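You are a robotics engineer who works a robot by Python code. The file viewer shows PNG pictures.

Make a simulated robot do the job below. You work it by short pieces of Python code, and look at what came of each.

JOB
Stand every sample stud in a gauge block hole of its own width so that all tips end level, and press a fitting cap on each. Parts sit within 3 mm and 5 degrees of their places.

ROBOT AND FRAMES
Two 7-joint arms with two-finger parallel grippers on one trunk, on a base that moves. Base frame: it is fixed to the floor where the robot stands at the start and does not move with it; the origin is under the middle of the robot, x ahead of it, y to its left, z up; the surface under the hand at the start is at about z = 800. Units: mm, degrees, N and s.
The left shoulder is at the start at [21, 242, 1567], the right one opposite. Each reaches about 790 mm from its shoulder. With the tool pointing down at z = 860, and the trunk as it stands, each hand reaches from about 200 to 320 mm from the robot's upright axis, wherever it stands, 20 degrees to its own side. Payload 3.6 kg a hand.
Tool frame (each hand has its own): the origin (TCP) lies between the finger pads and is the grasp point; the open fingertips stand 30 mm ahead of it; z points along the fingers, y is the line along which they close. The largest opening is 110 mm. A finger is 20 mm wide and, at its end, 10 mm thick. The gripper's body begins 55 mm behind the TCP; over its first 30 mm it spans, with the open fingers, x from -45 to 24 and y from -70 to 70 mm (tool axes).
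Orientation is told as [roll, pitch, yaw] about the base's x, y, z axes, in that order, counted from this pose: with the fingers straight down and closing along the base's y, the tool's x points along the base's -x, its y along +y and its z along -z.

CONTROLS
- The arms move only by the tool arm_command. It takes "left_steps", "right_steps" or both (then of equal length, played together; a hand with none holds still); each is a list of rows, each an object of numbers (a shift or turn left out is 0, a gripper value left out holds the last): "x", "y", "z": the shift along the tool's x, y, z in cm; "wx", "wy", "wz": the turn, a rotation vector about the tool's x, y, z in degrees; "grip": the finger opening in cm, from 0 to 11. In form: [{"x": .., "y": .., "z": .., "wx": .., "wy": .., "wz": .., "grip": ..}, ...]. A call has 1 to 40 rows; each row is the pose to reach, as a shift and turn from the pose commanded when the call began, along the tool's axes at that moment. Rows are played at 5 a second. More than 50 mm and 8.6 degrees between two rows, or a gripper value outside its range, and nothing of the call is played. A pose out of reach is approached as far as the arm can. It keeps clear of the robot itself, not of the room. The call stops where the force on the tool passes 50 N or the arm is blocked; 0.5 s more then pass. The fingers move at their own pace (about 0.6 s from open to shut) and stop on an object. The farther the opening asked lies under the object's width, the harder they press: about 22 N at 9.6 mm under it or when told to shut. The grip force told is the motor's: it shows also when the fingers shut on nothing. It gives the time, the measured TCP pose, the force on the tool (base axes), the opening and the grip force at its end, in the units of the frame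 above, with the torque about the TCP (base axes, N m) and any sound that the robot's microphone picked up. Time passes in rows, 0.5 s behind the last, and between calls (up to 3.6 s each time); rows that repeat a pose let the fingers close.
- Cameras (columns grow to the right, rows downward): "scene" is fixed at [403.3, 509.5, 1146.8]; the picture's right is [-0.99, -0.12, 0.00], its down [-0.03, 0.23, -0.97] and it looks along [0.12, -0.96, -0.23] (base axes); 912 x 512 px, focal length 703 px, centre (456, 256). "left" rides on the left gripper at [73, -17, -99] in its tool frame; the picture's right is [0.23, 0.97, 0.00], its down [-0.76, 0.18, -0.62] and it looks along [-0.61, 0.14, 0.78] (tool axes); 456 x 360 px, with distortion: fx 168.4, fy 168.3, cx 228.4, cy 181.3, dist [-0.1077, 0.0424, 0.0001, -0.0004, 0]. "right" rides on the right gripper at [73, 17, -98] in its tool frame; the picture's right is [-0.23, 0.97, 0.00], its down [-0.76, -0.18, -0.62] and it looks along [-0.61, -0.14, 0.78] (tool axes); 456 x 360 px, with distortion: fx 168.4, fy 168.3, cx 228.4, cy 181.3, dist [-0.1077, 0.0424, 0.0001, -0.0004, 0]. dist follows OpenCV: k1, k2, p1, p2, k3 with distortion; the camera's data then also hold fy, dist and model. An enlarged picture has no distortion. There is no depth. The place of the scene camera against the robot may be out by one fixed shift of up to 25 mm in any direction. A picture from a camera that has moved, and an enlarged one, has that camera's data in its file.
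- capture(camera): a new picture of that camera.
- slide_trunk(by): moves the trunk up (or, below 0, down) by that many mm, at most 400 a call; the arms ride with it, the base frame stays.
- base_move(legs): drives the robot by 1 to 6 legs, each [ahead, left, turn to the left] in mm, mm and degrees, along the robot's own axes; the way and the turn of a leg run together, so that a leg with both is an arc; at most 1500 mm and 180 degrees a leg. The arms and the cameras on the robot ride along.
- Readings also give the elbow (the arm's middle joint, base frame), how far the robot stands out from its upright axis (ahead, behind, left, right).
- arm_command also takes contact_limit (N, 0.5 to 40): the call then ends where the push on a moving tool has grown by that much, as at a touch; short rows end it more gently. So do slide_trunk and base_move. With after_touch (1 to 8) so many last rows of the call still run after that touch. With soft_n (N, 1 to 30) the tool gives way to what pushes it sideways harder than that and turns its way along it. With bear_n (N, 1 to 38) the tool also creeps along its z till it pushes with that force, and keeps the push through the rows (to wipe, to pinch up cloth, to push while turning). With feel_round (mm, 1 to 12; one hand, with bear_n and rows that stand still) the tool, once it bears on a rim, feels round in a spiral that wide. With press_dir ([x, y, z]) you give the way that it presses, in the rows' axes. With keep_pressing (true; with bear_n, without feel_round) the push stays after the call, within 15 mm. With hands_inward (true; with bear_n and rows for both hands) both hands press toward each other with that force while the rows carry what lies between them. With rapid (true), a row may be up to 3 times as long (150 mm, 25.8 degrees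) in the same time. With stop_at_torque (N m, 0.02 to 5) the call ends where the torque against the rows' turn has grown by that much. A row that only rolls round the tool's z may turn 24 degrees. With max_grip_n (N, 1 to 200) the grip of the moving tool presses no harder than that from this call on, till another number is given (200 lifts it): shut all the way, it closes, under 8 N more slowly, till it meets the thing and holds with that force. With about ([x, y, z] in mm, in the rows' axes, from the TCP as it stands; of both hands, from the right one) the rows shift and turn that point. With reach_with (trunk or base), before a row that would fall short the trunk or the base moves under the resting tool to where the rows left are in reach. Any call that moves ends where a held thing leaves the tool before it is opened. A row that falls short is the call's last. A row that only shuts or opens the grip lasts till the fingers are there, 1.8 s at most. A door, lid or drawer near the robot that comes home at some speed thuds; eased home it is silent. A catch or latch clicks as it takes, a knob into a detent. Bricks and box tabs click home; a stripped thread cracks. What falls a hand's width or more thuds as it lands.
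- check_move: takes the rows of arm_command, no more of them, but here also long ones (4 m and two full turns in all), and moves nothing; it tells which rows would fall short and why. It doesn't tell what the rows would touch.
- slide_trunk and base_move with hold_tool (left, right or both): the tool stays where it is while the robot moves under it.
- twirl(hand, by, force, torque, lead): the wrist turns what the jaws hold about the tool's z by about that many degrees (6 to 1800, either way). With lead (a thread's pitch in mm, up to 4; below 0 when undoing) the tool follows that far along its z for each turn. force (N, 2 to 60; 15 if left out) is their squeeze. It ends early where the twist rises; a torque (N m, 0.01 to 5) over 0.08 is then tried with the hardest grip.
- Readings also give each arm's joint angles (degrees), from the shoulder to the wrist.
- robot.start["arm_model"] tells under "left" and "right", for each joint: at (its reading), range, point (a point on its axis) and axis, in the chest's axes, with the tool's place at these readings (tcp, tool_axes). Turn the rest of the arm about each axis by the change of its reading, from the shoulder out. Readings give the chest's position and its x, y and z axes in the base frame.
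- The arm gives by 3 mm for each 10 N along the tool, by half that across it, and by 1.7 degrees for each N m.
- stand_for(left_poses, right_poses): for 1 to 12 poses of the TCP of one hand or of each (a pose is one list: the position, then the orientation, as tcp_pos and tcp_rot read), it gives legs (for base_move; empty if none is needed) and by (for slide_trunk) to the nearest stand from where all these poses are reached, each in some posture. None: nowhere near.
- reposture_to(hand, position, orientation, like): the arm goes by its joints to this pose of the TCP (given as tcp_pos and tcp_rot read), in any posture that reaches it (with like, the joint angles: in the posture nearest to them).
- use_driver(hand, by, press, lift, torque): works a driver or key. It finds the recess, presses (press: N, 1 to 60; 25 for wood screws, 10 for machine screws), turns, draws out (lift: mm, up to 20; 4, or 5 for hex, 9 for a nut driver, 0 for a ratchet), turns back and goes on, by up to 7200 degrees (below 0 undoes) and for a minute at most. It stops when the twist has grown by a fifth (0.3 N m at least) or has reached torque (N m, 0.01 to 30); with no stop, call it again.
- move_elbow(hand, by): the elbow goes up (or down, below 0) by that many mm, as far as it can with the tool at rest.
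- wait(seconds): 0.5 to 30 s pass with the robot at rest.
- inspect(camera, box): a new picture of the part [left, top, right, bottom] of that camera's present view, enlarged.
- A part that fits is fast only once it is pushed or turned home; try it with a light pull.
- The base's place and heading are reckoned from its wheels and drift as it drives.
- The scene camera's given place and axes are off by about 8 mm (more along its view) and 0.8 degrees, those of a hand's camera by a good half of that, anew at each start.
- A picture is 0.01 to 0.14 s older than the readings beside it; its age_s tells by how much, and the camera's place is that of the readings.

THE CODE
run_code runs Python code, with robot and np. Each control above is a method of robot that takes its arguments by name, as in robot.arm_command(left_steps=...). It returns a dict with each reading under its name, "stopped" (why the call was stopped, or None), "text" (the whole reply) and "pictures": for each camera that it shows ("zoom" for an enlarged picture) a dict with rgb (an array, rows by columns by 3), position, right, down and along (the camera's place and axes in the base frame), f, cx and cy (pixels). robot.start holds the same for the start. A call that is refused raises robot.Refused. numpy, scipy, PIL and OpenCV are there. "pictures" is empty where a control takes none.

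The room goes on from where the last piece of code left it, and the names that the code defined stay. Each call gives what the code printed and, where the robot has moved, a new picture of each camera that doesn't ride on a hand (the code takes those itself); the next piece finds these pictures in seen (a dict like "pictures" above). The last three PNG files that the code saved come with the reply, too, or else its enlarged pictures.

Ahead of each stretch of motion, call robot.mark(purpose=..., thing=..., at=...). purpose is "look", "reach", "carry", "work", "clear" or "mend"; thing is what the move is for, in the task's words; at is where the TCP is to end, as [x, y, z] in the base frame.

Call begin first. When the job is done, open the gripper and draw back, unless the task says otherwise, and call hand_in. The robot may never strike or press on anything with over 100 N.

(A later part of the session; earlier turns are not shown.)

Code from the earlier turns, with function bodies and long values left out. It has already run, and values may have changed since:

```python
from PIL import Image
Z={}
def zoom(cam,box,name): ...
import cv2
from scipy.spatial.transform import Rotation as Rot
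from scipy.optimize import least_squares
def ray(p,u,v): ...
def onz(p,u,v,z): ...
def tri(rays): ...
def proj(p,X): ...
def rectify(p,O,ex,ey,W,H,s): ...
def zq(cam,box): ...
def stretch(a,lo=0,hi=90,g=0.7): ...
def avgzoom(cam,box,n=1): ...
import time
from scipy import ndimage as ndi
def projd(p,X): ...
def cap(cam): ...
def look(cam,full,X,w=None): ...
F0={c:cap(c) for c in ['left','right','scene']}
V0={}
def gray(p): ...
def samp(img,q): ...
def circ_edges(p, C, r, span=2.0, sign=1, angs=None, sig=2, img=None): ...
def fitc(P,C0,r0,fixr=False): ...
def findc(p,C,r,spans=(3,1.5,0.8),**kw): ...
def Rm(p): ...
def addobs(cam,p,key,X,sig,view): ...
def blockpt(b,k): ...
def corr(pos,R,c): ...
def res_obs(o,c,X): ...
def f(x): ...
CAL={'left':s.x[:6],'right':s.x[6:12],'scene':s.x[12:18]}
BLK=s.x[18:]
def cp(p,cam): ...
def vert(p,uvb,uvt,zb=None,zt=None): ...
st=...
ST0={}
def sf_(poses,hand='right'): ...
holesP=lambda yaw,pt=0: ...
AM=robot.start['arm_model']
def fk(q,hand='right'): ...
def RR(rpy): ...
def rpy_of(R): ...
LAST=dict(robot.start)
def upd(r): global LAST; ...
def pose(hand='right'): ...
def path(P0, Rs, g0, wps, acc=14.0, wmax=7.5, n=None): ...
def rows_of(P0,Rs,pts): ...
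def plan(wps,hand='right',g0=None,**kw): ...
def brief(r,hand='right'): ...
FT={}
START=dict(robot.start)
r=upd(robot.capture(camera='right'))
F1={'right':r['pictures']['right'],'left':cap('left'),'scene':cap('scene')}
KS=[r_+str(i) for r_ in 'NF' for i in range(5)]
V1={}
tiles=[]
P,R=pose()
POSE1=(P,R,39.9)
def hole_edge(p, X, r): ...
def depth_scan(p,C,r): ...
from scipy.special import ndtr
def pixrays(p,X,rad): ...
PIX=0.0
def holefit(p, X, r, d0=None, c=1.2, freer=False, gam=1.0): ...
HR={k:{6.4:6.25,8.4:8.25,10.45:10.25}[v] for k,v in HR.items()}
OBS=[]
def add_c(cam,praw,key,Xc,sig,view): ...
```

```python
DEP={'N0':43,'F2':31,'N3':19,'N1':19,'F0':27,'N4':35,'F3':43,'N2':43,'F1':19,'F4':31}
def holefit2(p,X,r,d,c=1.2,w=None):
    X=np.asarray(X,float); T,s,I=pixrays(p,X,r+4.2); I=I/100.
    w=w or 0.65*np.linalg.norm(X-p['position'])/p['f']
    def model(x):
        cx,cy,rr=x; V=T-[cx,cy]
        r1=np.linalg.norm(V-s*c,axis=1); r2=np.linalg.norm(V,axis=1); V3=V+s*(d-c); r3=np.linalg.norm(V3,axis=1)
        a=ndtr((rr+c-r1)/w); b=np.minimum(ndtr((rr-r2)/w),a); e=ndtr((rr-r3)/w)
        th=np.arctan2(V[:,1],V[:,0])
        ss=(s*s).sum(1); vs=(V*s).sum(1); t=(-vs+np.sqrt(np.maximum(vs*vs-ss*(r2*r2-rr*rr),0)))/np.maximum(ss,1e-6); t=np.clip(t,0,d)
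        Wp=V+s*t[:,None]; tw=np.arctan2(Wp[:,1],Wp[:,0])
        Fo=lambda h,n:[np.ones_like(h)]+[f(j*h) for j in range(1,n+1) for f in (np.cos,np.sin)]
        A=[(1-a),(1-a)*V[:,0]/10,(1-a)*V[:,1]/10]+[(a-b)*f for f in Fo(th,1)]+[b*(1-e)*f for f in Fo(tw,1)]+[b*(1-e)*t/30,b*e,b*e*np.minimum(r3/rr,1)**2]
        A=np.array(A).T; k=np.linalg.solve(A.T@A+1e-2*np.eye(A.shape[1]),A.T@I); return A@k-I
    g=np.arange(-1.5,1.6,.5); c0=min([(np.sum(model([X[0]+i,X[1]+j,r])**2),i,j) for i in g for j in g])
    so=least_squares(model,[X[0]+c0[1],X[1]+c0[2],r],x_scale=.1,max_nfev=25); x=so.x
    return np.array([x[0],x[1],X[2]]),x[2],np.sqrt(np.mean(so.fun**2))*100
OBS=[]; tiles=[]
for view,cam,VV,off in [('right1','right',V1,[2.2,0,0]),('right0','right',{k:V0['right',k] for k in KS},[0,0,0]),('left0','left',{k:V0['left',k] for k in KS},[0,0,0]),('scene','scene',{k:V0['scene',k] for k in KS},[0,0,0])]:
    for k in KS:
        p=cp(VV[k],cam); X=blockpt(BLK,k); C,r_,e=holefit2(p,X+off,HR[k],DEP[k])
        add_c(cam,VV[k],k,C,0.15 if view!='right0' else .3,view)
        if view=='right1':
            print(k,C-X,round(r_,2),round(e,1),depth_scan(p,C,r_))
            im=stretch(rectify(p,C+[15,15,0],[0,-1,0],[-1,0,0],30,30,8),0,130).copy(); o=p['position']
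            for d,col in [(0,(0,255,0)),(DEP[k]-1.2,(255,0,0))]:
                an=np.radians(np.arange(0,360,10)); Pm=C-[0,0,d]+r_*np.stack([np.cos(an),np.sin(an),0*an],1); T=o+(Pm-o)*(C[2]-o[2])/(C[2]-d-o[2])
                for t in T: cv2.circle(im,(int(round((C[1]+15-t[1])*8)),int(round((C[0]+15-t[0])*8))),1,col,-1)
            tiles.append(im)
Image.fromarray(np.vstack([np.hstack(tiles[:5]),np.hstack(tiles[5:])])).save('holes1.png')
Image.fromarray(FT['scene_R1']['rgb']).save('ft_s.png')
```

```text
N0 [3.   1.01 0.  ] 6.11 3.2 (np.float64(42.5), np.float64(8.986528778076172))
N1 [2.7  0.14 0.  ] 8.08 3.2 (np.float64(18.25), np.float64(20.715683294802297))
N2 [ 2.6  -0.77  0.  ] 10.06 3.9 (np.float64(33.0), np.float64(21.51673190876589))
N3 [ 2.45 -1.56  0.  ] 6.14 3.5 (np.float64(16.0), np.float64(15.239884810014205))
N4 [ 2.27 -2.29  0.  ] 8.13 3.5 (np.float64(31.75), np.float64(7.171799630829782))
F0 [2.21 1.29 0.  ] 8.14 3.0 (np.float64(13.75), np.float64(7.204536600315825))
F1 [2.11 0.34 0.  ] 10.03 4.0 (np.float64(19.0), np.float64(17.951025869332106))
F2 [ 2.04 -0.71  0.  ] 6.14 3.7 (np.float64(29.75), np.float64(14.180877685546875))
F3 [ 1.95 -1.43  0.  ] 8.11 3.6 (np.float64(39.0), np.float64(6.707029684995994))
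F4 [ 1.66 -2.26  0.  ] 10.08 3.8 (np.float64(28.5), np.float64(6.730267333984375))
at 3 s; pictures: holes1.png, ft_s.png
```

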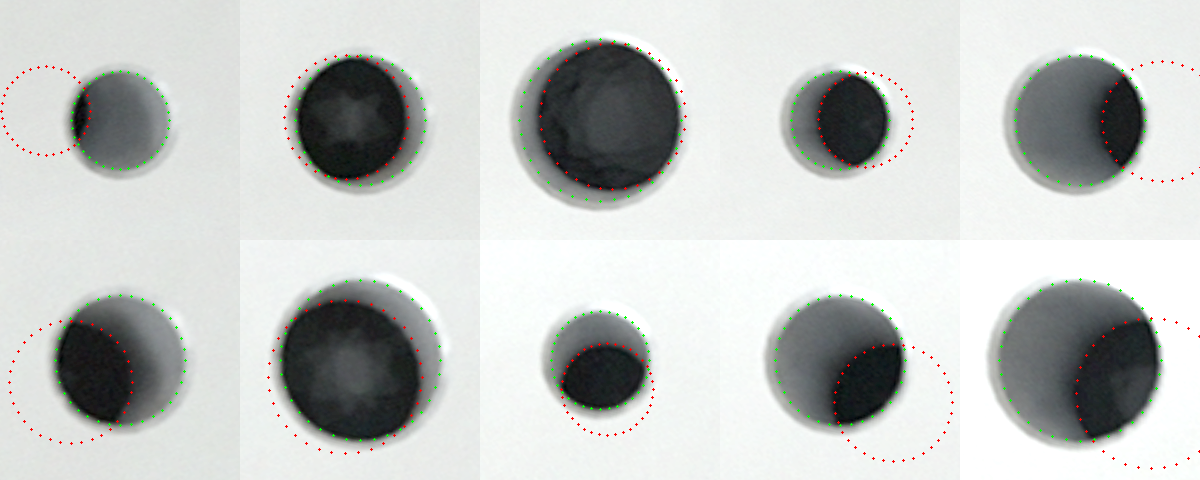

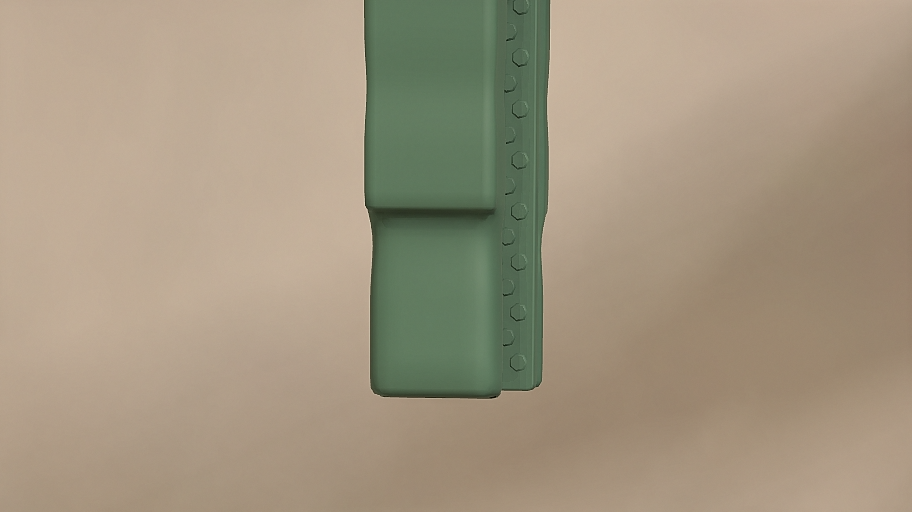

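```python
TOBS=[]  # points fixed in the right tool frame, seen by the right camera
def tool_cam(p,P,R): return R.T@(p['position']-P),R.T@Rm(p)
Ps,Rs=np.array(START['right_tcp_pos']),RR(START['right_tcp_rot'])
print(tool_cam(F0['right'],Ps,Rs)); print(tool_cam(F1['right'],POSE1[0],POSE1[1]))
CT,CR=tool_cam(F0['right'],Ps,Rs); c2=tool_cam(F1['right'],POSE1[0],POSE1[1]); CT=(CT+c2[0])/2; CR=Rot.from_matrix([CR,c2[1]]).mean().as_matrix()
def ncam(p,u,v): d=np.array([(u-p['cx'])/p['f'],(v-p['cy'])/p['f'],1]); return d/np.linalg.norm(d)
for nm,w,sy,uvs in [('r_neg110',109.8,-1,[(526,176),(624,353)]),('r_pos110',109.8,1,[(241,188),(249,411)]),('r_neg40',39.9,-1,[(425,228),(500,417)]),('r_pos40',39.9,1,[(386,225)])]:
    for sx,uv in zip((1,-1),uvs):
        TOBS.append(dict(pos=CT,R=CR,n=ncam(FT[nm],uv[0]/2-.25,uv[1]/2-.25),sig=.15,sx=sx,sy=sy,w=w))
SOBS=[]  # fingertip middles seen by the scene camera
for nm,uv,(P,R),w,view in [('scene_L',(341,459.5),(np.array(START['left_tcp_pos']),RR(START['left_tcp_rot'])),109.7,'left0'),('scene_L',(551,110.5),(Ps,Rs),109.8,'right0'),('scene_R1',(436,397.5),POSE1[:2],39.9,'right1')]:
    p=FT[nm]; SOBS.append(dict(pos=p['position'],R=Rm(p),n=ncam(p,*uv),sig=.5,X=P+R@[0,w/2+4,30],stand=0))
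for o in OBS: o['stand']=0
PTS={}; STAND=0; PAD=np.array([10,30,0.]); 
def bundle(verbose=True):
    global CAL,BLK,PAD,VC,SC
    views=sorted({o['view'] for o in OBS if o['cam']!='scene'}); keys=sorted({o['key'] for o in OBS if o['key'] not in KS})
    stands=sorted({o['stand'] for o in OBS if o['cam']!='scene'}-{STAND})
    n0=27; n1=n0+6*len(views); n2=n1+3*len(keys)
    def f(x):
        cal={'left':x[:6],'right':x[6:12],'scene':x[12:18]}; b=x[18:24]; pad=x[24:27]
        vc={v:x[n0+6*i:n0+6*i+6] for i,v in enumerate(views)}; pts={k:x[n1+3*i:n1+3*i+3] for i,k in enumerate(keys)}
        for k in KS: pts[k]=blockpt(b,k)
        sc_={s:(Rot.from_rotvec(np.radians(x[n2+6*i+3:n2+6*i+6])).as_matrix(),x[n2+6*i:n2+6*i+3]) for i,s in enumerate(stands)}; sc_[STAND]=(np.eye(3),np.zeros(3))
        r=[]; cache={}
        for o in OBS:
            if o['view'] not in cache:
                if o['cam']=='scene': cache[o['view']]=corr(o['pos'],o['R'],cal['scene'])
                else:
                    pos,R=corr(o['pos'],o['R'],cal[o['cam']]+vc[o['view']]); A,t=sc_[o['stand']]; cache[o['view']]=(A@pos+t,A@R)
            pos,R=cache[o['view']]; d=R@o['n']; v=pts[o['key']]-pos; r.append((v-d*(v@d))/o['sig'])
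        for o in TOBS: r.append(res_obs(o,cal['right'],np.array([o['sx']*pad[0],o['sy']*(o['w']/2+pad[2]),pad[1]])))
        for o in SOBS:
            A,t=sc_[o['stand']]; r.append(res_obs(o,cal['scene'],A@o['X']+t))
        r+=[x[:6]/[3,3,3,.4,.4,.4],x[6:12]/[3,3,3,.4,.4,.4],x[12:18]/[15,15,15,.7,.7,.7],(pad-[10,30,0])/[.7,.5,.3],(b[4:5]-b[5:6])/.05]
        r+=[vc[v]/[.3,.3,.3,.08,.08,.08] for v in views]
        r+=[x[n2+6*i:n2+6*i+6]/[20,20,.7,.1,.1,2] for i in range(len(stands))]
        return np.concatenate(r)
    x0=np.r_[CAL['left'],CAL['right'],CAL['scene'],BLK,PAD,np.zeros(6*len(views)),np.ravel([PTS[k] for k in keys]),np.zeros(6*len(stands))]
    s=least_squares(f,x0,loss='soft_l1',f_scale=1.5,x_scale='jac',max_nfev=60); x=s.x
    CAL={'left':x[:6],'right':x[6:12],'scene':x[12:18]}; BLK=x[18:24]; PAD=x[24:27]
    VC={v:x[n0+6*i:n0+6*i+6] for i,v in enumerate(views)}; SC={st:x[n2+6*i:n2+6*i+6] for i,st in enumerate(stands)}
    for i,k in enumerate(keys): PTS[k]=x[n1+3*i:n1+3*i+3]
    sd=np.sqrt(np.diag(np.linalg.pinv(s.jac.T@s.jac)))
    if verbose:
        print(np.c_[x[:24].reshape(4,6),sd[:24].reshape(4,6)]); print('pad',PAD,'stands',SC)
        e=np.linalg.norm(s.fun[:3*(len(OBS)+len(TOBS)+len(SOBS))].reshape(-1,3),axis=1)*[o['sig'] for o in OBS+TOBS+SOBS]
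        for v in views+['scene']: print(v,VC.get(v),'rms %.2f max %.2f'%(np.sqrt(np.mean([e[i]**2 for i,o in enumerate(OBS) if o['view']==v])),max(e[i] for i,o in enumerate(OBS) if o['view']==v)))
        print('tool',e[len(OBS):len(OBS)+len(TOBS)],'scene tips',e[len(OBS)+len(TOBS):])
    return s
s=bundle()
```

```text
(array([ 73.37,  17.56, -96.93]), array([[-0.23, -0.76, -0.61],
       [ 0.97, -0.18, -0.14],
       [ 0.  , -0.62,  0.78]]))
(array([ 73.03,  17.57, -95.91]), array([[-0.23, -0.76, -0.61],
       [ 0.97, -0.17, -0.14],
       [ 0.  , -0.62,  0.78]]))
[[  -2.78   -3.75    7.68    0.08   -0.18    0.05    1.28    1.28    1.14    0.19    0.15    0.12]
 [   1.89   -0.37  -12.71   -0.06   -0.11    0.22    0.3     0.48    0.54    0.14    0.1     0.07]
 [   3.32    0.93    7.31   -0.45    0.11   -0.59    0.93    0.7     2.33    0.05    0.07    0.09]
 [ 448.58 -181.65  853.04   -4.04   58.     57.98    0.51    0.63    0.85    0.07    0.15    0.14]]
pad [ 9.71 29.66  0.93] stands {}
left0 [-0.02 -0.03  0.04  0.   -0.01  0.  ] rms 0.09 max 0.12
right0 [ 0.07 -0.02  0.03  0.01 -0.01  0.04] rms 0.11 max 0.18
right1 [-0.06  0.15 -0.12 -0.03  0.02  0.  ] rms 0.09 max 0.17
scene None rms 0.05 max 0.07
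tool [0.05 0.04 0.22 0.6  0.13 0.43 0.07] scene tips [0.47 0.32 0.34]
at 3 s; pictures: none, as the robot has not moved
```

```python
robot.mark(purpose='reach',thing='sample studs (lowering the trunk to reach the rack)',at=[505,-214,1010])
r=upd(robot.slide_trunk(by=-140)); print(r['text'])
F2=cap('right'); P,R=pose(); print(tool_cam(F2,P,R)[0])
Image.fromarray(F2['rgb']).resize((912,720),Image.BICUBIC).save('f1.png')
```

```text
t: 5.6
left_tcp_pos: [189.4, 340.1, 1020.1]
left_tcp_rot: [0.0, -0.3, 30.1]
left_ft_force: [-0.2, -0.2, 0.2]
left_ft_torque: [0.01, -0.03, -0.01]
left_gripper_width: 109.7
left_gripper_force: 0.1
left_joint angles: [-33.0, 50.6, -1.5, 134.2, 72.1, -105.7, 97.0]
left_elbow: [-60.2, 479.3, 1245.3]
right_tcp_pos: [503.9, -215.7, 1010.9]
right_tcp_rot: [0.3, 0.0, -0.2]
right_ft_force: [-0.3, 0.3, -0.3]
right_ft_torque: [0.0, 0.02, -0.02]
right_gripper_width: 39.9
right_gripper_force: 0.1
right_joint angles: [46.4, 23.8, -52.1, 68.1, 81.2, -106.0, 65.0]
right_elbow: [249.1, -349.6, 1230.5]
trunk travel left (down, up): [-540.0, 223.0]
robot x, y, heading: [1.0, -0.0, 0.0]
stands out: [562.0, 272.0, 561.0, 425.0]
chest position: [5.5, -0.8, 1426.8]
chest axes: [[0.9999, 0.0, -0.0169], [0.0, 1.0, 0.0], [0.0169, 0.0, 0.9999]]
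[ 71.37  19.26 -96.7 ]
at 6 s; pictures: scene, f1.png
```

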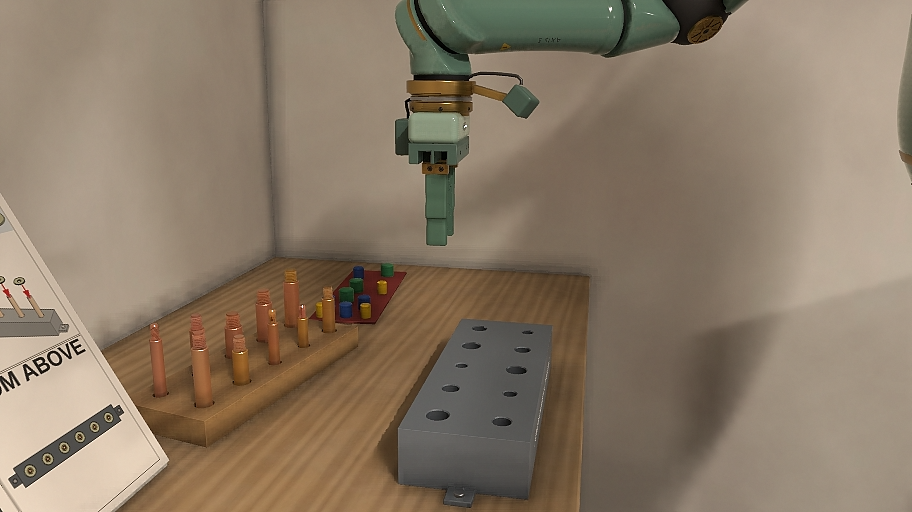

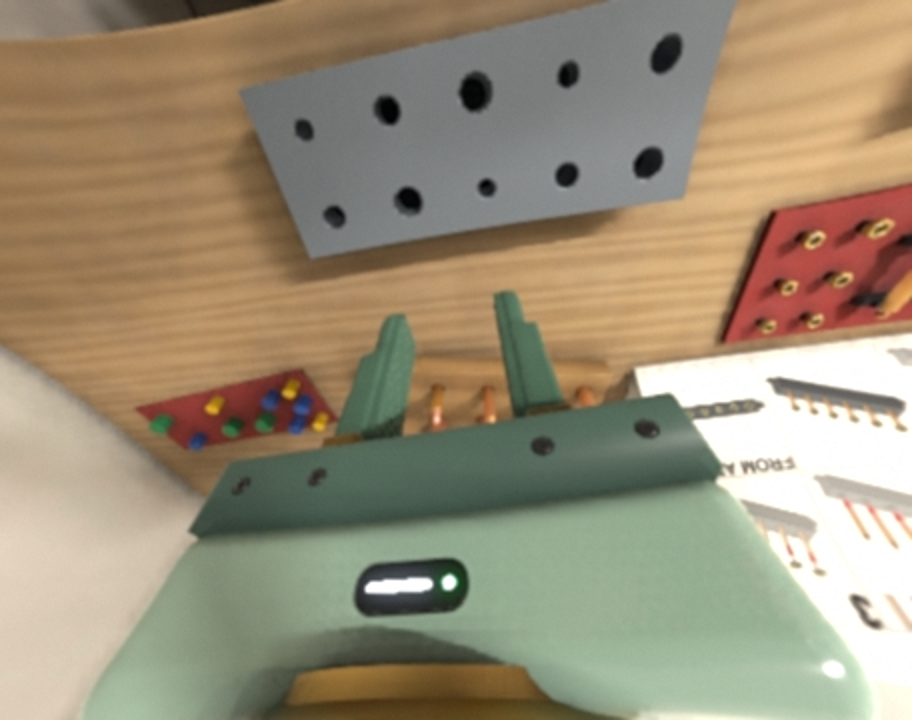

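```python
def holes_view(view,keys=KS,cam='right',sig=.12,show=False):
    full=cap(cam); out={}
    for k in keys:
        X=blockpt(BLK,k); u,v=projd(cp(full,cam),X)
        if not(12<u<444 and 10<v<350): continue
        pr=look(cam,cp(full,cam),X); p=cp(pr,cam)
        C,r_,e=holefit2(p,X,HR[k],DEP[k]); out[k]=C-X
        add_c(cam,pr,k,C,sig,view); OBS[-1]['stand']=STAND
        print(view,k,C-X,round(r_,2),round(e,1))
    return out
holes_view('right2')
p=look('scene',F0['scene'],P+R@[0,24,20]); FT['scene_R2']=p
Image.fromarray(p['rgb']).save('ft_s.png')
s=bundle()
L2=cap('left'); Image.fromarray(L2['rgb']).resize((1368,1080),Image.BICUBIC).save('f1.png')
print(cap('right')['position'],F2['position'])
```

```text
right2 N0 [0.67 1.09 0.  ] 6.23 5.4
right2 N1 [0.6  1.01 0.  ] 8.25 4.0
right2 N2 [0.61 1.09 0.  ] 10.19 3.4
right2 N3 [0.63 1.01 0.  ] 6.22 3.9
right2 N4 [0.62 0.97 0.  ] 8.19 3.9
right2 F0 [0.6  0.97 0.  ] 8.23 5.2
right2 F1 [0.59 1.09 0.  ] 10.23 4.7
right2 F2 [0.5 1.  0. ] 6.21 4.7
right2 F3 [0.53 1.01 0.  ] 8.17 4.8
right2 F4 [0.55 0.98 0.  ] 10.15 4.7
[[  -1.69   -3.38    7.6     0.09   -0.16    0.04    1.05    1.25    1.12    0.18    0.15    0.12]
 [   1.73   -0.28  -12.89   -0.04   -0.06    0.24    0.25    0.43    0.48    0.12    0.08    0.07]
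 [   3.29    1.37    5.29   -0.45    0.09   -0.57    0.94    0.67    1.78    0.05    0.07    0.08]
 [ 448.78 -180.85  852.58   -4.03   58.1    58.1     0.43    0.4     0.7     0.07    0.12    0.11]]
pad [ 9.71 29.62  0.96] stands {}
left0 [-0.02 -0.03  0.04  0.   -0.01  0.  ] rms 0.09 max 0.12
right0 [ 0.12 -0.02  0.07 -0.   -0.01  0.04] rms 0.13 max 0.17
right1 [ 0.08  0.21 -0.15 -0.04  0.06  0.04] rms 0.08 max 0.14
right2 [-0.24 -0.08 -0.05  0.03 -0.04 -0.03] rms 0.05 max 0.08
scene None rms 0.05 max 0.08
tool [0.05 0.05 0.21 0.62 0.13 0.43 0.06] scene tips [0.59 0.36 0.53]
[ 432.6 -196.7 1107.7] [ 432.6 -196.7 1107.7]
at 6 s; pictures: ft_s.png, f1.png
```

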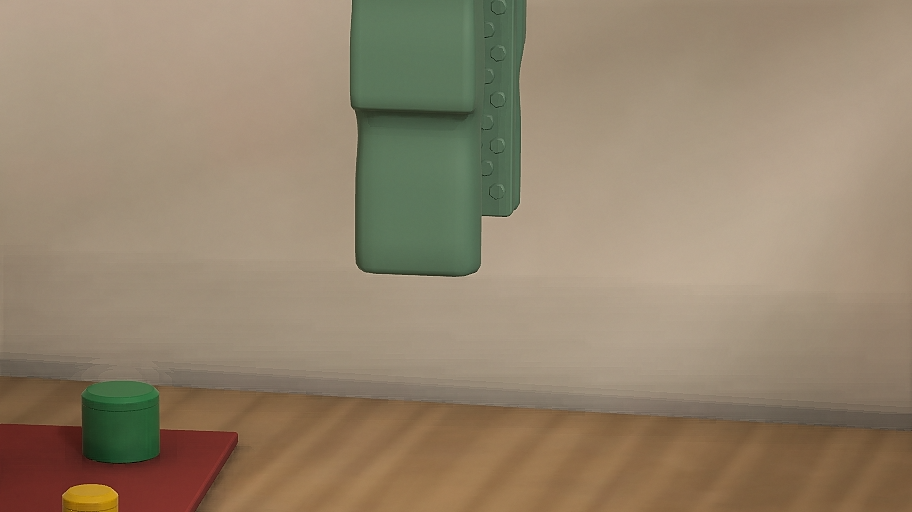

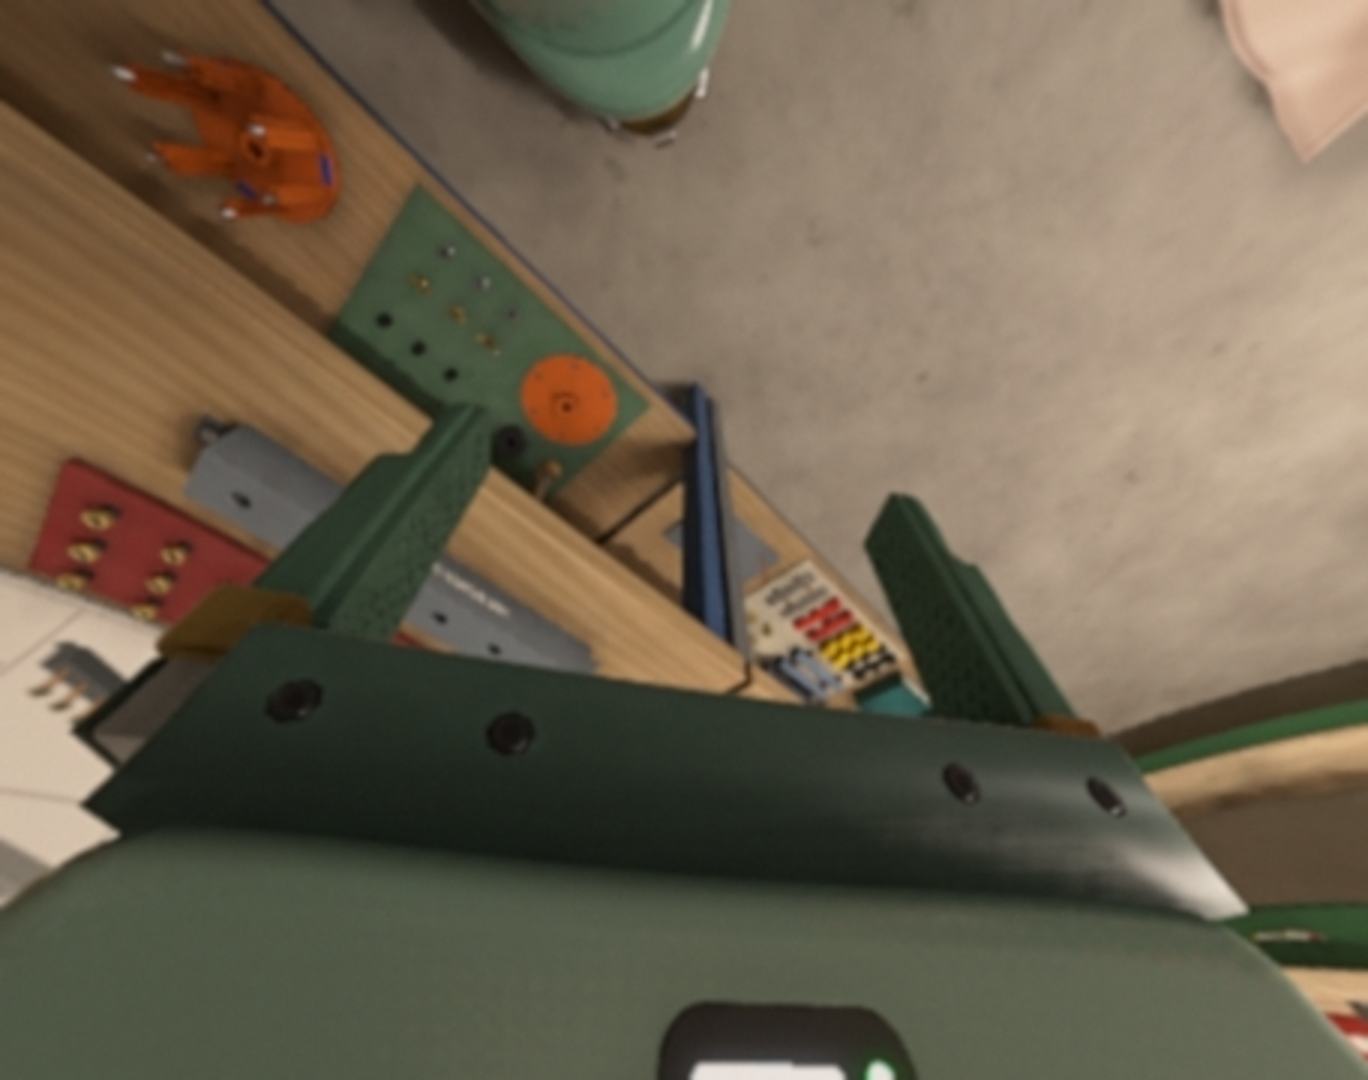

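```python
m=AM['right']; AX=np.array([np.array(a)/np.linalg.norm(a) for a in m['axis']]); PT=np.array(m['point']); Q0=np.array(m['at']); RG=np.array(m['range']); TA=np.array(m['tool_axes']).T
SH=PT[1]; WR=PT[5]; LW=np.linalg.norm(np.array(m['tcp'])-WR)
q4s=np.arange(10,144.1,.5); W4=np.array([PT[3]+Rot.from_rotvec(AX[3]*np.radians(q-Q0[3])).apply(WR-PT[3])-SH for q in q4s]); D4=np.linalg.norm(W4,axis=1)
def sp1(a,u,v):
    u=u-np.outer(u@a,a); v=v-np.outer(v@a,a); return np.arctan2(np.cross(u,v)@a,(u*v).sum(1))
def rv(a,t): return Rot.from_rotvec(np.outer(t,a))
def dec3(a1,a2,a3,Rr,sg):
    v=Rr.apply(a3); u=np.tile(a3,(len(v),1)); c=a1@a2
    al=(c*(u@a2)-v@a1)/(c*c-1); be=(c*(v@a1)-u@a2)/(c*c-1); x=np.cross(a1,a2)
    g2=(1-al**2-be**2-2*al*be*c)/(x@x); ok=g2>0
    z=np.outer(al,a1)+np.outer(be,a2)+np.outer(sg*np.sqrt(np.maximum(g2,0)),x)
    t2=sp1(a2,u,z); t1=sp1(a1,z,v); R3=(rv(a1,t1)*rv(a2,t2)).inv()*Rr
    w=np.cross(a3,[.3,.5,.8]); t3=sp1(a3,np.tile(w,(len(v),1)),R3.apply(w))
    return np.degrees(np.c_[t1,t2,t3]),ok
SG=[sg for sg in (1,-1) if np.abs(dec3(*AX[:3],Rot.identity(1),sg)[0]).max()<1][0],[sg for sg in (1,-1) if np.abs(dec3(*AX[4:],Rot.identity(1),sg)[0]).max()<1][0]
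SW=np.radians(np.arange(0,360,6))
def ik_all(P,R,Cp,Cr):
    p=Cr.T@(P-Cp); Rt=Cr.T@R; W=p-Rt[:,2]*LW-SH; d=np.linalg.norm(W)
    if not D4.min()<d<D4.max(): return None
    i=np.argmin(abs(D4-d)); A=Rot.align_vectors([W],[W4[i]])[0]; Ru=rv(W/d,SW)*A
    q123,ok1=dec3(*AX[:3],Ru,SG[0]); Rf=Ru*Rot.from_rotvec(AX[3]*np.radians(q4s[i]-Q0[3]))
    q567,ok2=dec3(*AX[4:],Rf.inv()*Rot.from_matrix(Rt@TA.T),SG[1])
    q=np.c_[q123,np.full(len(SW),q4s[i]-Q0[3]),q567]+Q0; q=(q+180)%360-180
    E=(Ru.apply(PT[3]-SH)+SH); return q,ok1&ok2,E@Cr.T+Cp,E,d
def chest(bx,by,byaw,tr):
    t=-tr; x=1.4+4.1*(t/140)**2; pit=.12+.85*(t/140)**2
    A=Rot.from_euler('z',byaw,degrees=True).as_matrix()
    return np.array([bx,by,0])+A@[x,0,1567-t],A@Rot.from_euler('y',pit,degrees=True).as_matrix()
def margin(P,R,C,full=False):
    s=ik_all(np.array(P,float),R,*C)
    if s is None: return (-50,None,None) if full else -50
    q,ok,E,Ec,d=s
    mg=np.minimum(q-RG[:,0],RG[:,1]-q); mg[:,3]=np.minimum(RG[3,1]-q[:,3],(603-d)/2.)*1.5; mg[:,5]*=.6
    wall=-749-(E[:,0]-317)*.07
    t=np.min(np.c_[mg,(E[:,2]-940)/4,(E[:,1]-wall-80)/3,(-Ec[:,1]-215)/3],1); t[~ok]=-40
    i=np.argmax(t); return (t[i],q[i],E[i]) if full else t[i]
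P,R=pose(); C=(np.array(LAST['chest position']),np.array(LAST['chest axes']).T); print(margin(P,R,C,True))
def tcp_for(G,tilt,yaw,ahead=18):
    R=RR([0,-tilt,yaw]); return np.array(G,float)-R[:,2]*ahead,R
def best_yaw(Gs,tilt,C,yaws):
    v=[min(margin(*tcp_for(G,tilt,y),C) for G in Gs) for y in yaws]; i=int(np.argmax(v)); return v[i],yaws[i]
HO=[blockpt(BLK,k) for k in ['N0','N1','N2','N3','N4']]
t0=time.time(); res=[]
for tilt in [0,15,30]:
  for tr in [-200,-300,-400,-500,-600]:
    for by,byaw in [(0,0),(75,0),(-75,0),(0,15),(-75,15),(0,30),(-75,30),(-150,30),(-75,45),(-150,45),(-75,60)]:
        C=chest(70,by,byaw,tr)
        v1=min(best_yaw([[783,-121,875],[783,-121,920]],tilt,C,[0,15])[0],best_yaw([[752,-229,850]],tilt,C,[0])[0],best_yaw([[724,-344,875]],tilt,C,[0,-15])[0])
        if v1<5: continue
        v2=[best_yaw([[h[0],h[1],875],[h[0],h[1],945]],tilt,C,[-60,-30,0,30,60]) for h in HO]
        res.append((min(v1,min(v[0] for v in v2)),tilt,tr,by,byaw,v1,[v[1] for v in v2]))
for tilt in [0,15,30]:
    for r_ in sorted([x for x in res if x[1]==tilt],reverse=True)[:6]: print(r_)
print(time.time()-t0)
```

```text
(np.float64(49.476161963292114), array([ 69.74,  29.56, -97.52,  68.  , 101.23, -78.59,  64.37]), array([ 289.96, -370.97, 1319.93]))
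(np.float64(2.25), 0, -200, -75, 60, np.float64(26.44681977415314), [-60, -60, -60, -60, -60])
(-50, 0, -300, 0, 30, np.float64(8.930867276945065), [-60, -60, -60, -60, -60])
(-50, 0, -300, -75, 60, np.float64(34.471959945509525), [-60, -60, -60, -60, -60])
(-50, 0, -300, -75, 45, np.float64(36.53410634440493), [-60, -60, -60, -60, -60])
(-50, 0, -300, -150, 45, np.float64(23.138828548187234), [-60, -60, -60, -60, -60])
(-50, 0, -400, 0, 30, np.float64(36.162846651479896), [-60, -60, -60, -60, -60])
(np.float64(6.506350156974605), 15, -200, 0, 30, np.float64(6.506350156974605), [60, 60, -60, -60, 0])
(np.float64(6.0), 15, -200, -75, 45, np.float64(32.52851352667895), [60, 60, -60, -60, -60])
(np.float64(5.25), 15, -200, -150, 45, np.float64(19.896409977221595), [-60, -60, -60, -60, 30])
(np.float64(4.5), 15, -500, 75, 0, np.float64(9.141462402814653), [60, 60, 60, -60, -60])
(np.float64(2.25), 15, -200, -75, 60, np.float64(43.72162562248349), [60, 60, 60, -60, -60])
(np.float64(-1.617838223376225), 15, -600, 75, 0, np.float64(11.74478283505428), [0, 30, 60, 60, -30])
(np.float64(20.25), 30, -200, 0, 30, np.float64(30.131368502806424), [60, 60, -60, -60, -60])
(np.float64(19.5), 30, -200, -75, 30, np.float64(21.7745397598612), [60, -60, -60, -60, -60])
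(np.float64(11.25), 30, -200, -150, 45, np.float64(43.136466426795835), [-60, -60, -60, -60, -60])
(np.float64(10.693912283331997), 30, -200, -75, 45, np.float64(55.127985254720585), [60, 60, -60, -60, -60])
(np.float64(8.25), 30, -400, 75, 0, np.float64(26.762546632964842), [60, 60, 60, -60, -60])
(np.float64(6.463714493038367), 30, -200, -150, 30, np.float64(6.463714493038367), [-60, -60, -60, -60, 30])
10.697744131088257
at 6 s; pictures: none, as the robot has not moved
```

```python
SW=np.radians(np.arange(0,360,10))
def dist_ok(G,tilt,yaw,C):
    P,R=tcp_for(G,tilt,yaw); W=P-R[:,2]*LW; S=C[0]+C[1]@SH; d=np.linalg.norm(W-S)
    return min((144-np.interp(-d,-D4,q4s))*1.5,(603-d)*.75)
def outyaw(G,C):
    S=C[0]+C[1]@SH; return np.degrees(np.arctan2(G[1]-S[1],G[0]-S[0]))
def search(far,near,tilts,trs,stands,yaws):
    out=[]
    for tilt in tilts:
        rs=[]
        for tr in trs:
            for st_ in stands:
                C=chest(*st_,tr)
                v1=min(min(dist_ok(G,tilt,outyaw(G,C),C) for G in Gs) for Gs in far)
                if v1<5: continue
                v2=min(max(min(dist_ok(G,tilt,y,C) for G in Gs) for y in yaws) for Gs in near)
                rs.append((min(v1,v2),tr,st_))
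        rs.sort(reverse=True); o2=[]
        for v,tr,st_ in rs[:14]:
            C=chest(*st_,tr)
            a=[best_yaw(Gs,tilt,C,[round(outyaw(Gs[0],C))]) for Gs in far]; b=[best_yaw(Gs,tilt,C,yaws if tilt else [0]) for Gs in near]
            o2.append((round(float(min(x[0] for x in a+b)),1),round(float(v),1),tilt,tr,st_,[(round(float(x[0])),x[1]) for x in a],[(round(float(x[0])),x[1]) for x in b]))
        for o in sorted(o2,reverse=True)[:4]: print(o)
t0=time.time()
far=[[[783,-121,875],[783,-121,915]],[[752,-229,850]],[[724,-344,875]]]
near=[[[h[0],h[1],875],[h[0],h[1],z]] for h,z in zip(HO,[935,910,935,910,930])]
stands=[(bx,by,a) for bx in (0,35,70) for by in (-150,-100,-50,0,50,100) for a in (0,10,20,30,40,50,60)]
search(far,near,[0,10,15,20,30],[-140,-170,-200,-230,-260,-300,-400,-500],stands,[-75,-45,0,45,75])
print(time.time()-t0)
```

```text
(9.0, 9.2, 0, -200, (70, 0, 50), [(15, 1), (19, -11), (23, -25)], [(15, 0), (16, 0), (9, 0), (16, 0), (14, 0)])
(8.2, 8.0, 0, -200, (70, -50, 50), [(13, 7), (24, -6), (35, -20)], [(14, 0), (16, 0), (8, 0), (18, 0), (19, 0)])
(7.6, 13.9, 0, -170, (70, -50, 60), [(15, 3), (20, -10), (26, -25)], [(8, 0), (10, 0), (14, 0), (22, 0), (20, 0)])
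(7.6, 8.0, 0, -200, (70, 0, 60), [(28, -3), (26, -16), (23, -30)], [(11, 0), (8, 0), (9, 0), (13, 0), (8, 0)])
(21.7, 22.4, 10, -140, (70, -50, 60), [(22, 3), (25, -10), (33, -24)], [(22, 45), (34, 45), (25, 75), (32, -75), (32, -75)])
(19.2, 19.2, 10, -140, (70, -100, 60), [(19, 9), (28, -4), (44, -19)], [(23, -75), (32, 75), (24, -75), (37, -75), (39, -75)])
(18.7, 18.7, 10, -140, (70, 0, 60), [(23, -3), (19, -16), (20, -30)], [(26, -45), (35, -75), (26, 45), (32, 75), (28, -75)])
(17.2, 17.2, 10, -200, (70, 50, 40), [(20, -1), (22, -13), (25, -26)], [(22, 75), (23, 75), (17, 75), (20, 75), (19, -75)])
(26.9, 26.9, 15, -140, (70, 0, 60), [(31, -3), (27, -16), (28, -30)], [(33, -75), (34, -75), (28, 45), (34, 75), (29, -75)])
(26.2, 26.4, 15, -140, (70, -50, 60), [(31, 3), (33, -10), (41, -24)], [(26, -75), (40, 75), (26, 75), (34, -75), (35, -75)])
(25.5, 25.6, 15, -140, (70, -100, 60), [(28, 9), (36, -4), (52, -19)], [(33, 75), (34, 75), (26, -75), (40, -75), (40, -75)])
(21.8, 21.8, 15, -140, (70, -150, 60), [(22, 15), (37, 2), (59, -12)], [(27, 75), (32, -75), (31, -75), (41, -75), (38, -75)])
(31.5, 32.2, 20, -140, (70, 0, 60), [(39, -3), (34, -16), (36, -30)], [(32, -45), (34, -75), (35, 75), (37, 75), (32, -75)])
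(29.1, 29.4, 20, -140, (70, -150, 60), [(29, 15), (43, 2), (51, -12)], [(29, 75), (35, -75), (34, -75), (42, -75), (39, -75)])
(28.5, 28.2, 20, -140, (70, -100, 60), [(35, 9), (43, -4), (54, -19)], [(37, 75), (38, 75), (28, -75), (43, -75), (41, -75)])
(26.9, 26.9, 20, -140, (70, 0, 50), [(27, 2), (27, -11), (35, -25)], [(30, -75), (44, 75), (27, -75), (37, 75), (36, -75)])
(31.2, 38.0, 30, -140, (70, -150, 60), [(41, 15), (52, 2), (43, -12)], [(31, 75), (40, 75), (36, -75), (38, 0), (34, 75)])
(30.8, 37.1, 30, -140, (70, 0, 50), [(38, 2), (37, -11), (46, -25)], [(31, -75), (37, -75), (32, -75), (43, 75), (33, -75)])
(29.2, 35.9, 30, -140, (70, -50, 50), [(36, 7), (41, -5), (51, -19)], [(29, -75), (38, -75), (35, -75), (40, 75), (34, 0)])
(28.5, 39.8, 30, -140, (70, 0, 60), [(49, -3), (43, -16), (44, -30)], [(32, -75), (37, -75), (28, -75), (40, -75), (37, -75)])
17.74581480026245
at 6 s; pictures: none, as the robot has not moved
```

```python
t0=time.time()
farc=[[[721,-668,815]],[[675,-694,815]],[[721,-457,815]]]
nearc=[[[h[0],h[1],893],[h[0],h[1],935]] for h in HO]
stands=[(bx,by,a) for bx in (0,35,70) for by in (-175,-150,-125,-100,-75) for a in (-10,0,10,20,30,40,50,60)]
search(farc,nearc,[0,20,30,40],[-200,-260,-300,-350,-400,-450,-500,-550,-600],stands,[-90,-60,-30,0,30,60])
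print(time.time()-t0)
```

```text
(4.5, 4.5, 0, -550, (70, -175, 10), [(8, -27), (29, -32), (27, -6)], [(4, 0), (13, 0), (14, 0), (15, 0), (9, 0)])
(-1.5, 8.3, 0, -600, (70, -175, 10), [(13, -28), (29, -32), (23, -7)], [(-1, 0), (1, 0), (4, 0), (6, 0), (7, 0)])
(-50.0, 0.0, 0, -400, (70, -175, 50), [(9, -41), (20, -46), (38, -21)], [(-50, 0), (-50, 0), (-50, 0), (-50, 0), (8, 0)])
(-50.0, 0.0, 0, -400, (70, -175, 40), [(12, -37), (26, -42), (39, -16)], [(-50, 0), (-50, 0), (-50, 0), (5, 0), (20, 0)])
(20.3, 20.9, 20, -400, (70, -175, 10), [(28, -25), (33, -30), (31, -6)], [(21, -90), (31, -90), (20, -60), (25, 30), (26, 60)])
(15.3, 24.5, 20, -500, (35, -175, 10), [(30, -25), (33, -29), (31, -6)], [(15, -90), (19, -60), (18, 0), (27, 30), (29, 60)])
(14.1, 23.1, 20, -500, (70, -150, 0), [(23, -26), (24, -30), (33, -6)], [(16, -90), (19, -60), (17, 0), (26, 60), (14, 60)])
(10.5, 23.9, 20, -550, (35, -175, 10), [(32, -26), (33, -30), (26, -6)], [(11, -60), (12, -30), (19, 0), (27, 30), (29, 60)])
(13.1, 33.8, 30, -450, (35, -175, 10), [(30, -25), (30, -29), (27, -5)], [(19, -90), (25, -60), (13, -60), (19, 30), (33, 60)])
(11.2, 38.6, 30, -450, (70, -175, 0), [(16, -23), (17, -27), (27, -4)], [(22, -60), (12, -30), (11, 60), (23, 60), (15, 60)])
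(9.3, 36.0, 30, -500, (70, -175, 0), [(13, -24), (12, -28), (24, -4)], [(18, -60), (11, -30), (9, 0), (21, 60), (14, 60)])
(9.3, 34.9, 30, -550, (70, -175, 0), [(14, -24), (14, -28), (22, -4)], [(10, -60), (9, -30), (12, 0), (20, 60), (14, 60)])
(9.8, 49.9, 40, -500, (35, -175, 0), [(13, -22), (12, -26), (25, -4)], [(14, -60), (10, -30), (10, 60), (21, 60), (24, 60)])
(9.5, 44.4, 40, -550, (0, -175, 10), [(27, -24), (26, -28), (23, -6)], [(13, -60), (9, -30), (10, 0), (14, 60), (27, 60)])
(8.9, 47.2, 40, -500, (0, -175, 10), [(28, -24), (26, -28), (25, -5)], [(18, -60), (16, -60), (9, -30), (16, 60), (29, 60)])
(7.4, 50.3, 40, -550, (35, -175, 0), [(13, -23), (13, -27), (22, -4)], [(10, -60), (7, -30), (10, 0), (19, 30), (23, 60)])
14.35882306098938
at 6 s; pictures: none, as the robot has not moved
```

```python
l1=cp(F1['left'],'left'); l2=cp(L2,'left')
# features in both left views (px in the original size)
feats={'wheel':((218,45),(216,44)),'leg foot':((232.5,122),(232,128.5)),'green mat corner':((152.5,62),(139,61)),'disc':((194,125),(189.5,133)),'mat corner2':((218.5,126),(217,135)),'table joint':((246,197),(249,226))}
for k,(u1,u2) in feats.items(): print(k,tri([ray(l1,*u1),ray(l2,*u2)]))
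for z in (150,250,350): print(z,[onz(l2,*uv,z) for uv in [(88,0),(150,62),(218,128)]])
a=zq('left',[130,0,270,110]); b=zq('right',[0,0,140,60])
Image.fromarray(np.hstack([stretch(a['rgb'],0,220),stretch(b['rgb'],0,200)])).resize((1824,720),Image.BICUBIC).save('base.png')
Image.fromarray(stretch(F0['right']['rgb'][:110,100:360],0,200)).resize((1300,550),Image.BICUBIC).save('base2.png')
```

```text
wheel (array([151.18, 211.26,  25.43]), [np.float64(0.9023611026865718), np.float64(0.9023611026865086)])
leg foot (array([443.51, 608.66, -37.89]), [np.float64(1.475801667285295), np.float64(1.4758016672853616)])
green mat corner (array([407.6 ,  33.76, 291.32]), [np.float64(3.9708169360376266), np.float64(3.970816936037748)])
disc (array([586.36, 387.72, 153.08]), [np.float64(0.4341864030331679), np.float64(0.43418640303310607)])
mat corner2 (array([453.78, 496.18, 237.87]), [np.float64(0.6763573947530387), np.float64(0.6763573947529906)])
table joint (array([429.17, 654.67, 769.02]), [np.float64(0.6482612484045052), np.float64(0.6482612484044029)])
150 [array([ 403.63, -237.34,  150.  ]), array([418.52,  29.06, 150.  ]), array([448.11, 493.23, 150.  ])]
250 [array([ 375.81, -182.52,  250.  ]), array([389.15,  56.13, 250.  ]), array([415.66, 471.95, 250.  ])]
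350 [array([ 348.  , -127.69,  350.  ]), array([359.78,  83.21, 350.  ]), array([383.21, 450.66, 350.  ])]
at 6 s; pictures: base.png, base2.png
```

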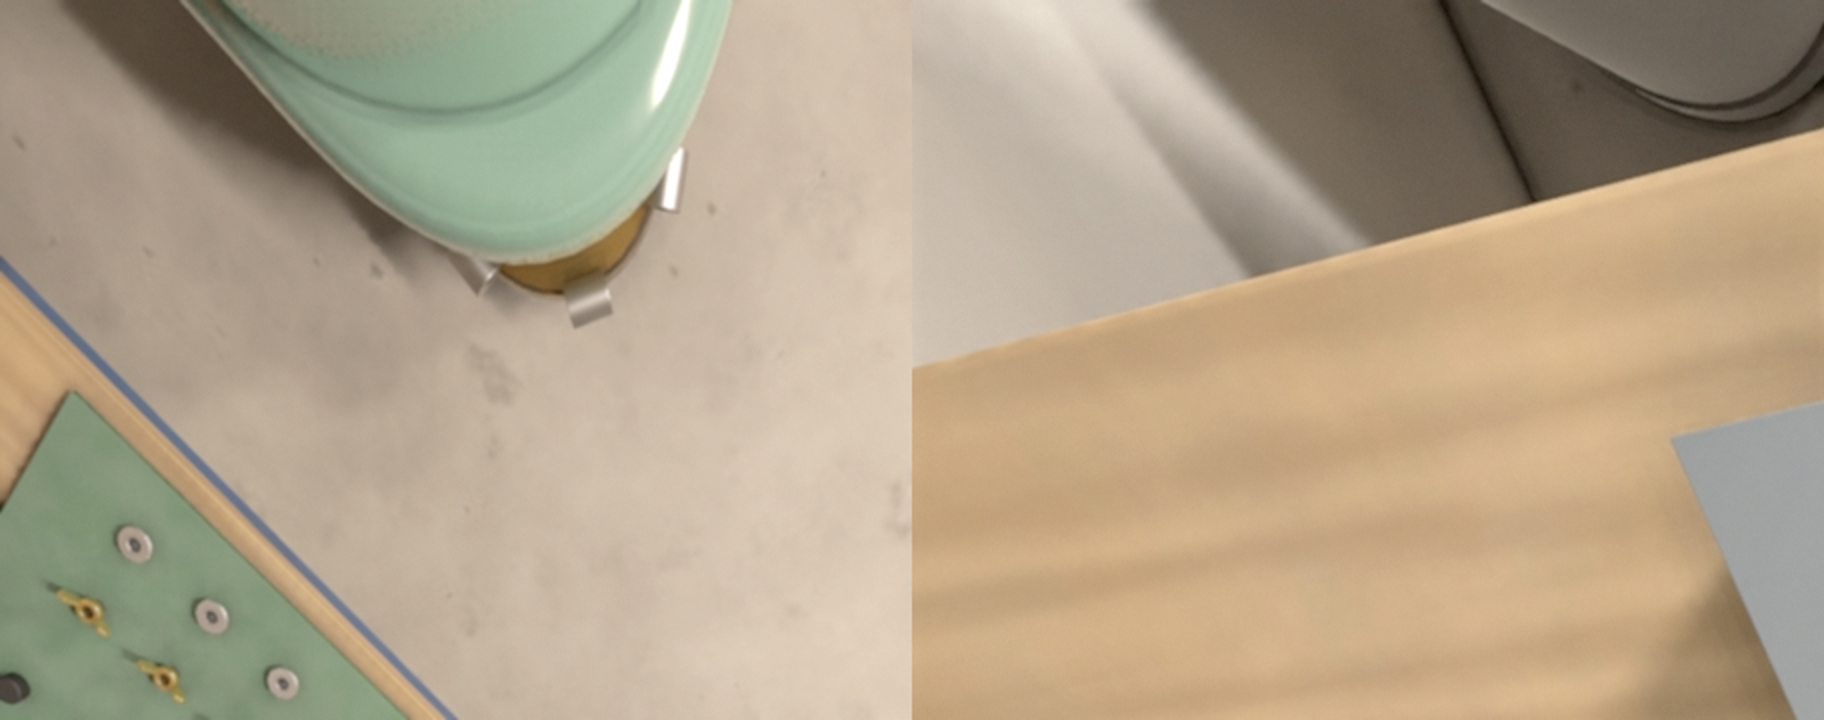

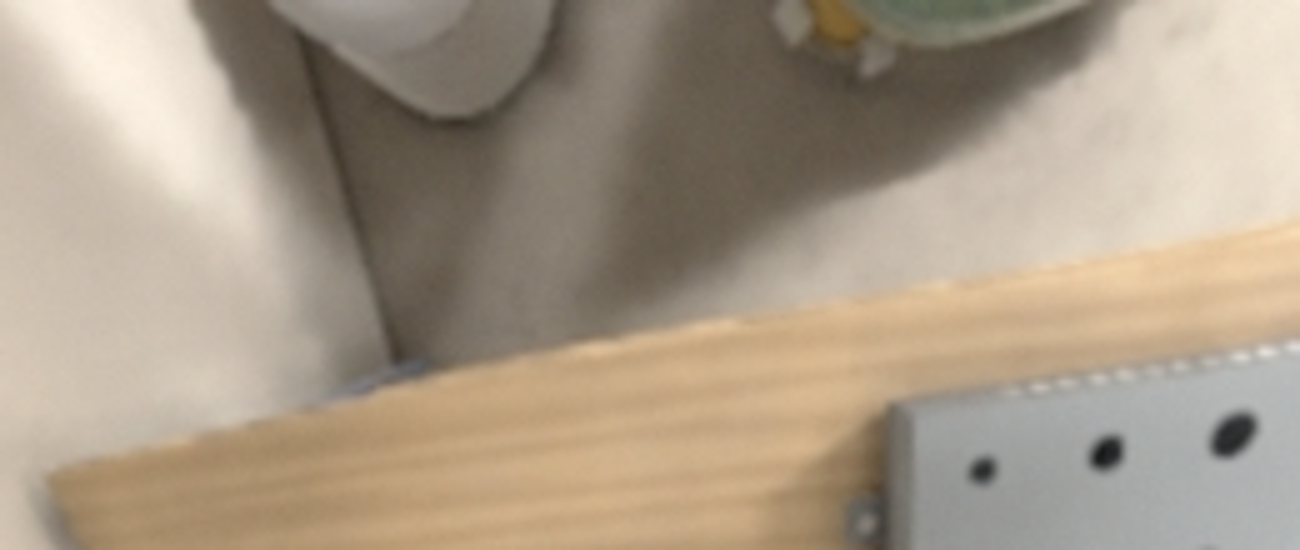

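```python
print('top edge on floor',[onz(l2,u,1,0) for u in (240,300,350,400)])
print('pink',tri([ray(l1,410,54.5),ray(l2,435,53.5)]),onz(l2,435,53.5,450),onz(l2,407,2,450))
print('top edge l1',[onz(l1,u,1,0) for u in (240,300,350)])
ASG={'a1':'N3','a2':'F2','b4':'N0','a3':'N1','a0':'F0','b3':'N4','a4':'F3','b2':'F1','b1':'F4','b0':'N2'}
sr=cp(Z['s_rack'],'scene'); sb=cp(Z['s_block'],'scene'); zt=BLK[2]+1.2
ZT=(vert(sb,(267,443),(266,306),zt=zt)[1][2]+vert(sb,(587,481),(592,339),zt=zt)[1][2])/2; ZR=vert(sr,(342,503),(339,435),zb=ZT)[1][2]; print(zt,ZT,ZR)
for k,(b_,t_) in st.items(): ST0[k]=vert(sr,b_,t_,zb=ZR)
def evalstand(st_,tr,tilt,yaws,pr=False):
    C=chest(*st_,tr); out=[]
    for k,h in ASG.items():
        T=ST0[k][1]; H=blockpt(BLK,h); y0=int(round(outyaw(T,C)))
        v1=best_yaw([T-[0,0,28],T+[0,0,10]],tilt,C,[y0])
        v2=best_yaw([[H[0],H[1],875],[H[0],H[1],875+DEP[h]+15]],tilt,C,yaws)
        out.append(min(v1[0],v2[0]))
        if pr: print(k,h,np.round(v1),np.round(v2))
    return round(float(min(out)),1)
for tilt in [0,10,15]:
    rs=[(evalstand((70,by,a),tr,tilt,[0]),by,a,tr) for by in (-75,-40,0) for a in (50,60) for tr in (-140,-170,-200)]
    print(tilt,sorted(rs,reverse=True)[:4])
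evalstand((70,-40,60),-140,15,[0],True)
```

```text
top edge on floor [array([-46.43, 188.78,   0.  ]), array([-238.37,  395.97,    0.  ]), array([-391.09,  569.86,    0.  ]), array([-529.12,  742.67,    0.  ])]
pink (array([-618.06, 1106.37,  -11.53]), [np.float64(3.2370299879393696), np.float64(3.237029987939095)]) [-305.92  771.07  450.  ] [-269.67  575.03  450.  ]
top edge l1 [array([-68.82, 173.74,   0.  ]), array([-284.57,  407.26,    0.  ]), array([-456.09,  603.11,    0.  ])]
853.7786605577821 800.2318880538196 827.3548646640551
0 [(9.8, 0, 50, -200), (9.0, -75, 50, -200), (8.2, -40, 50, -200), (7.6, 0, 60, -200)]
10 [(10.3, -75, 50, -170), (9.1, 0, 50, -170), (8.7, 0, 50, -140), (8.4, -40, 50, -140)]
15 [(13.3, -75, 50, -140), (7.1, -75, 50, -170), (7.0, -40, 50, -140), (7.0, -75, 60, -140)]
a1 N3 [ 42. -20.] [27.  0.]
a2 F2 [ 58. -11.] [14.  0.]
b4 N0 [31.  2.] [7. 0.]
a3 N1 [57. -4.] [9. 0.]
a0 F0 [ 40. -27.] [8. 0.]
b3 N4 [37. -5.] [26.  0.]
a4 F3 [62.  4.] [26.  0.]
b2 F1 [ 33. -11.] [10.  0.]
b1 F4 [ 39. -19.] [33.  0.]
b0 N2 [ 39. -26.] [13.  0.]
at 6 s; pictures: none, as the robot has not moved
```

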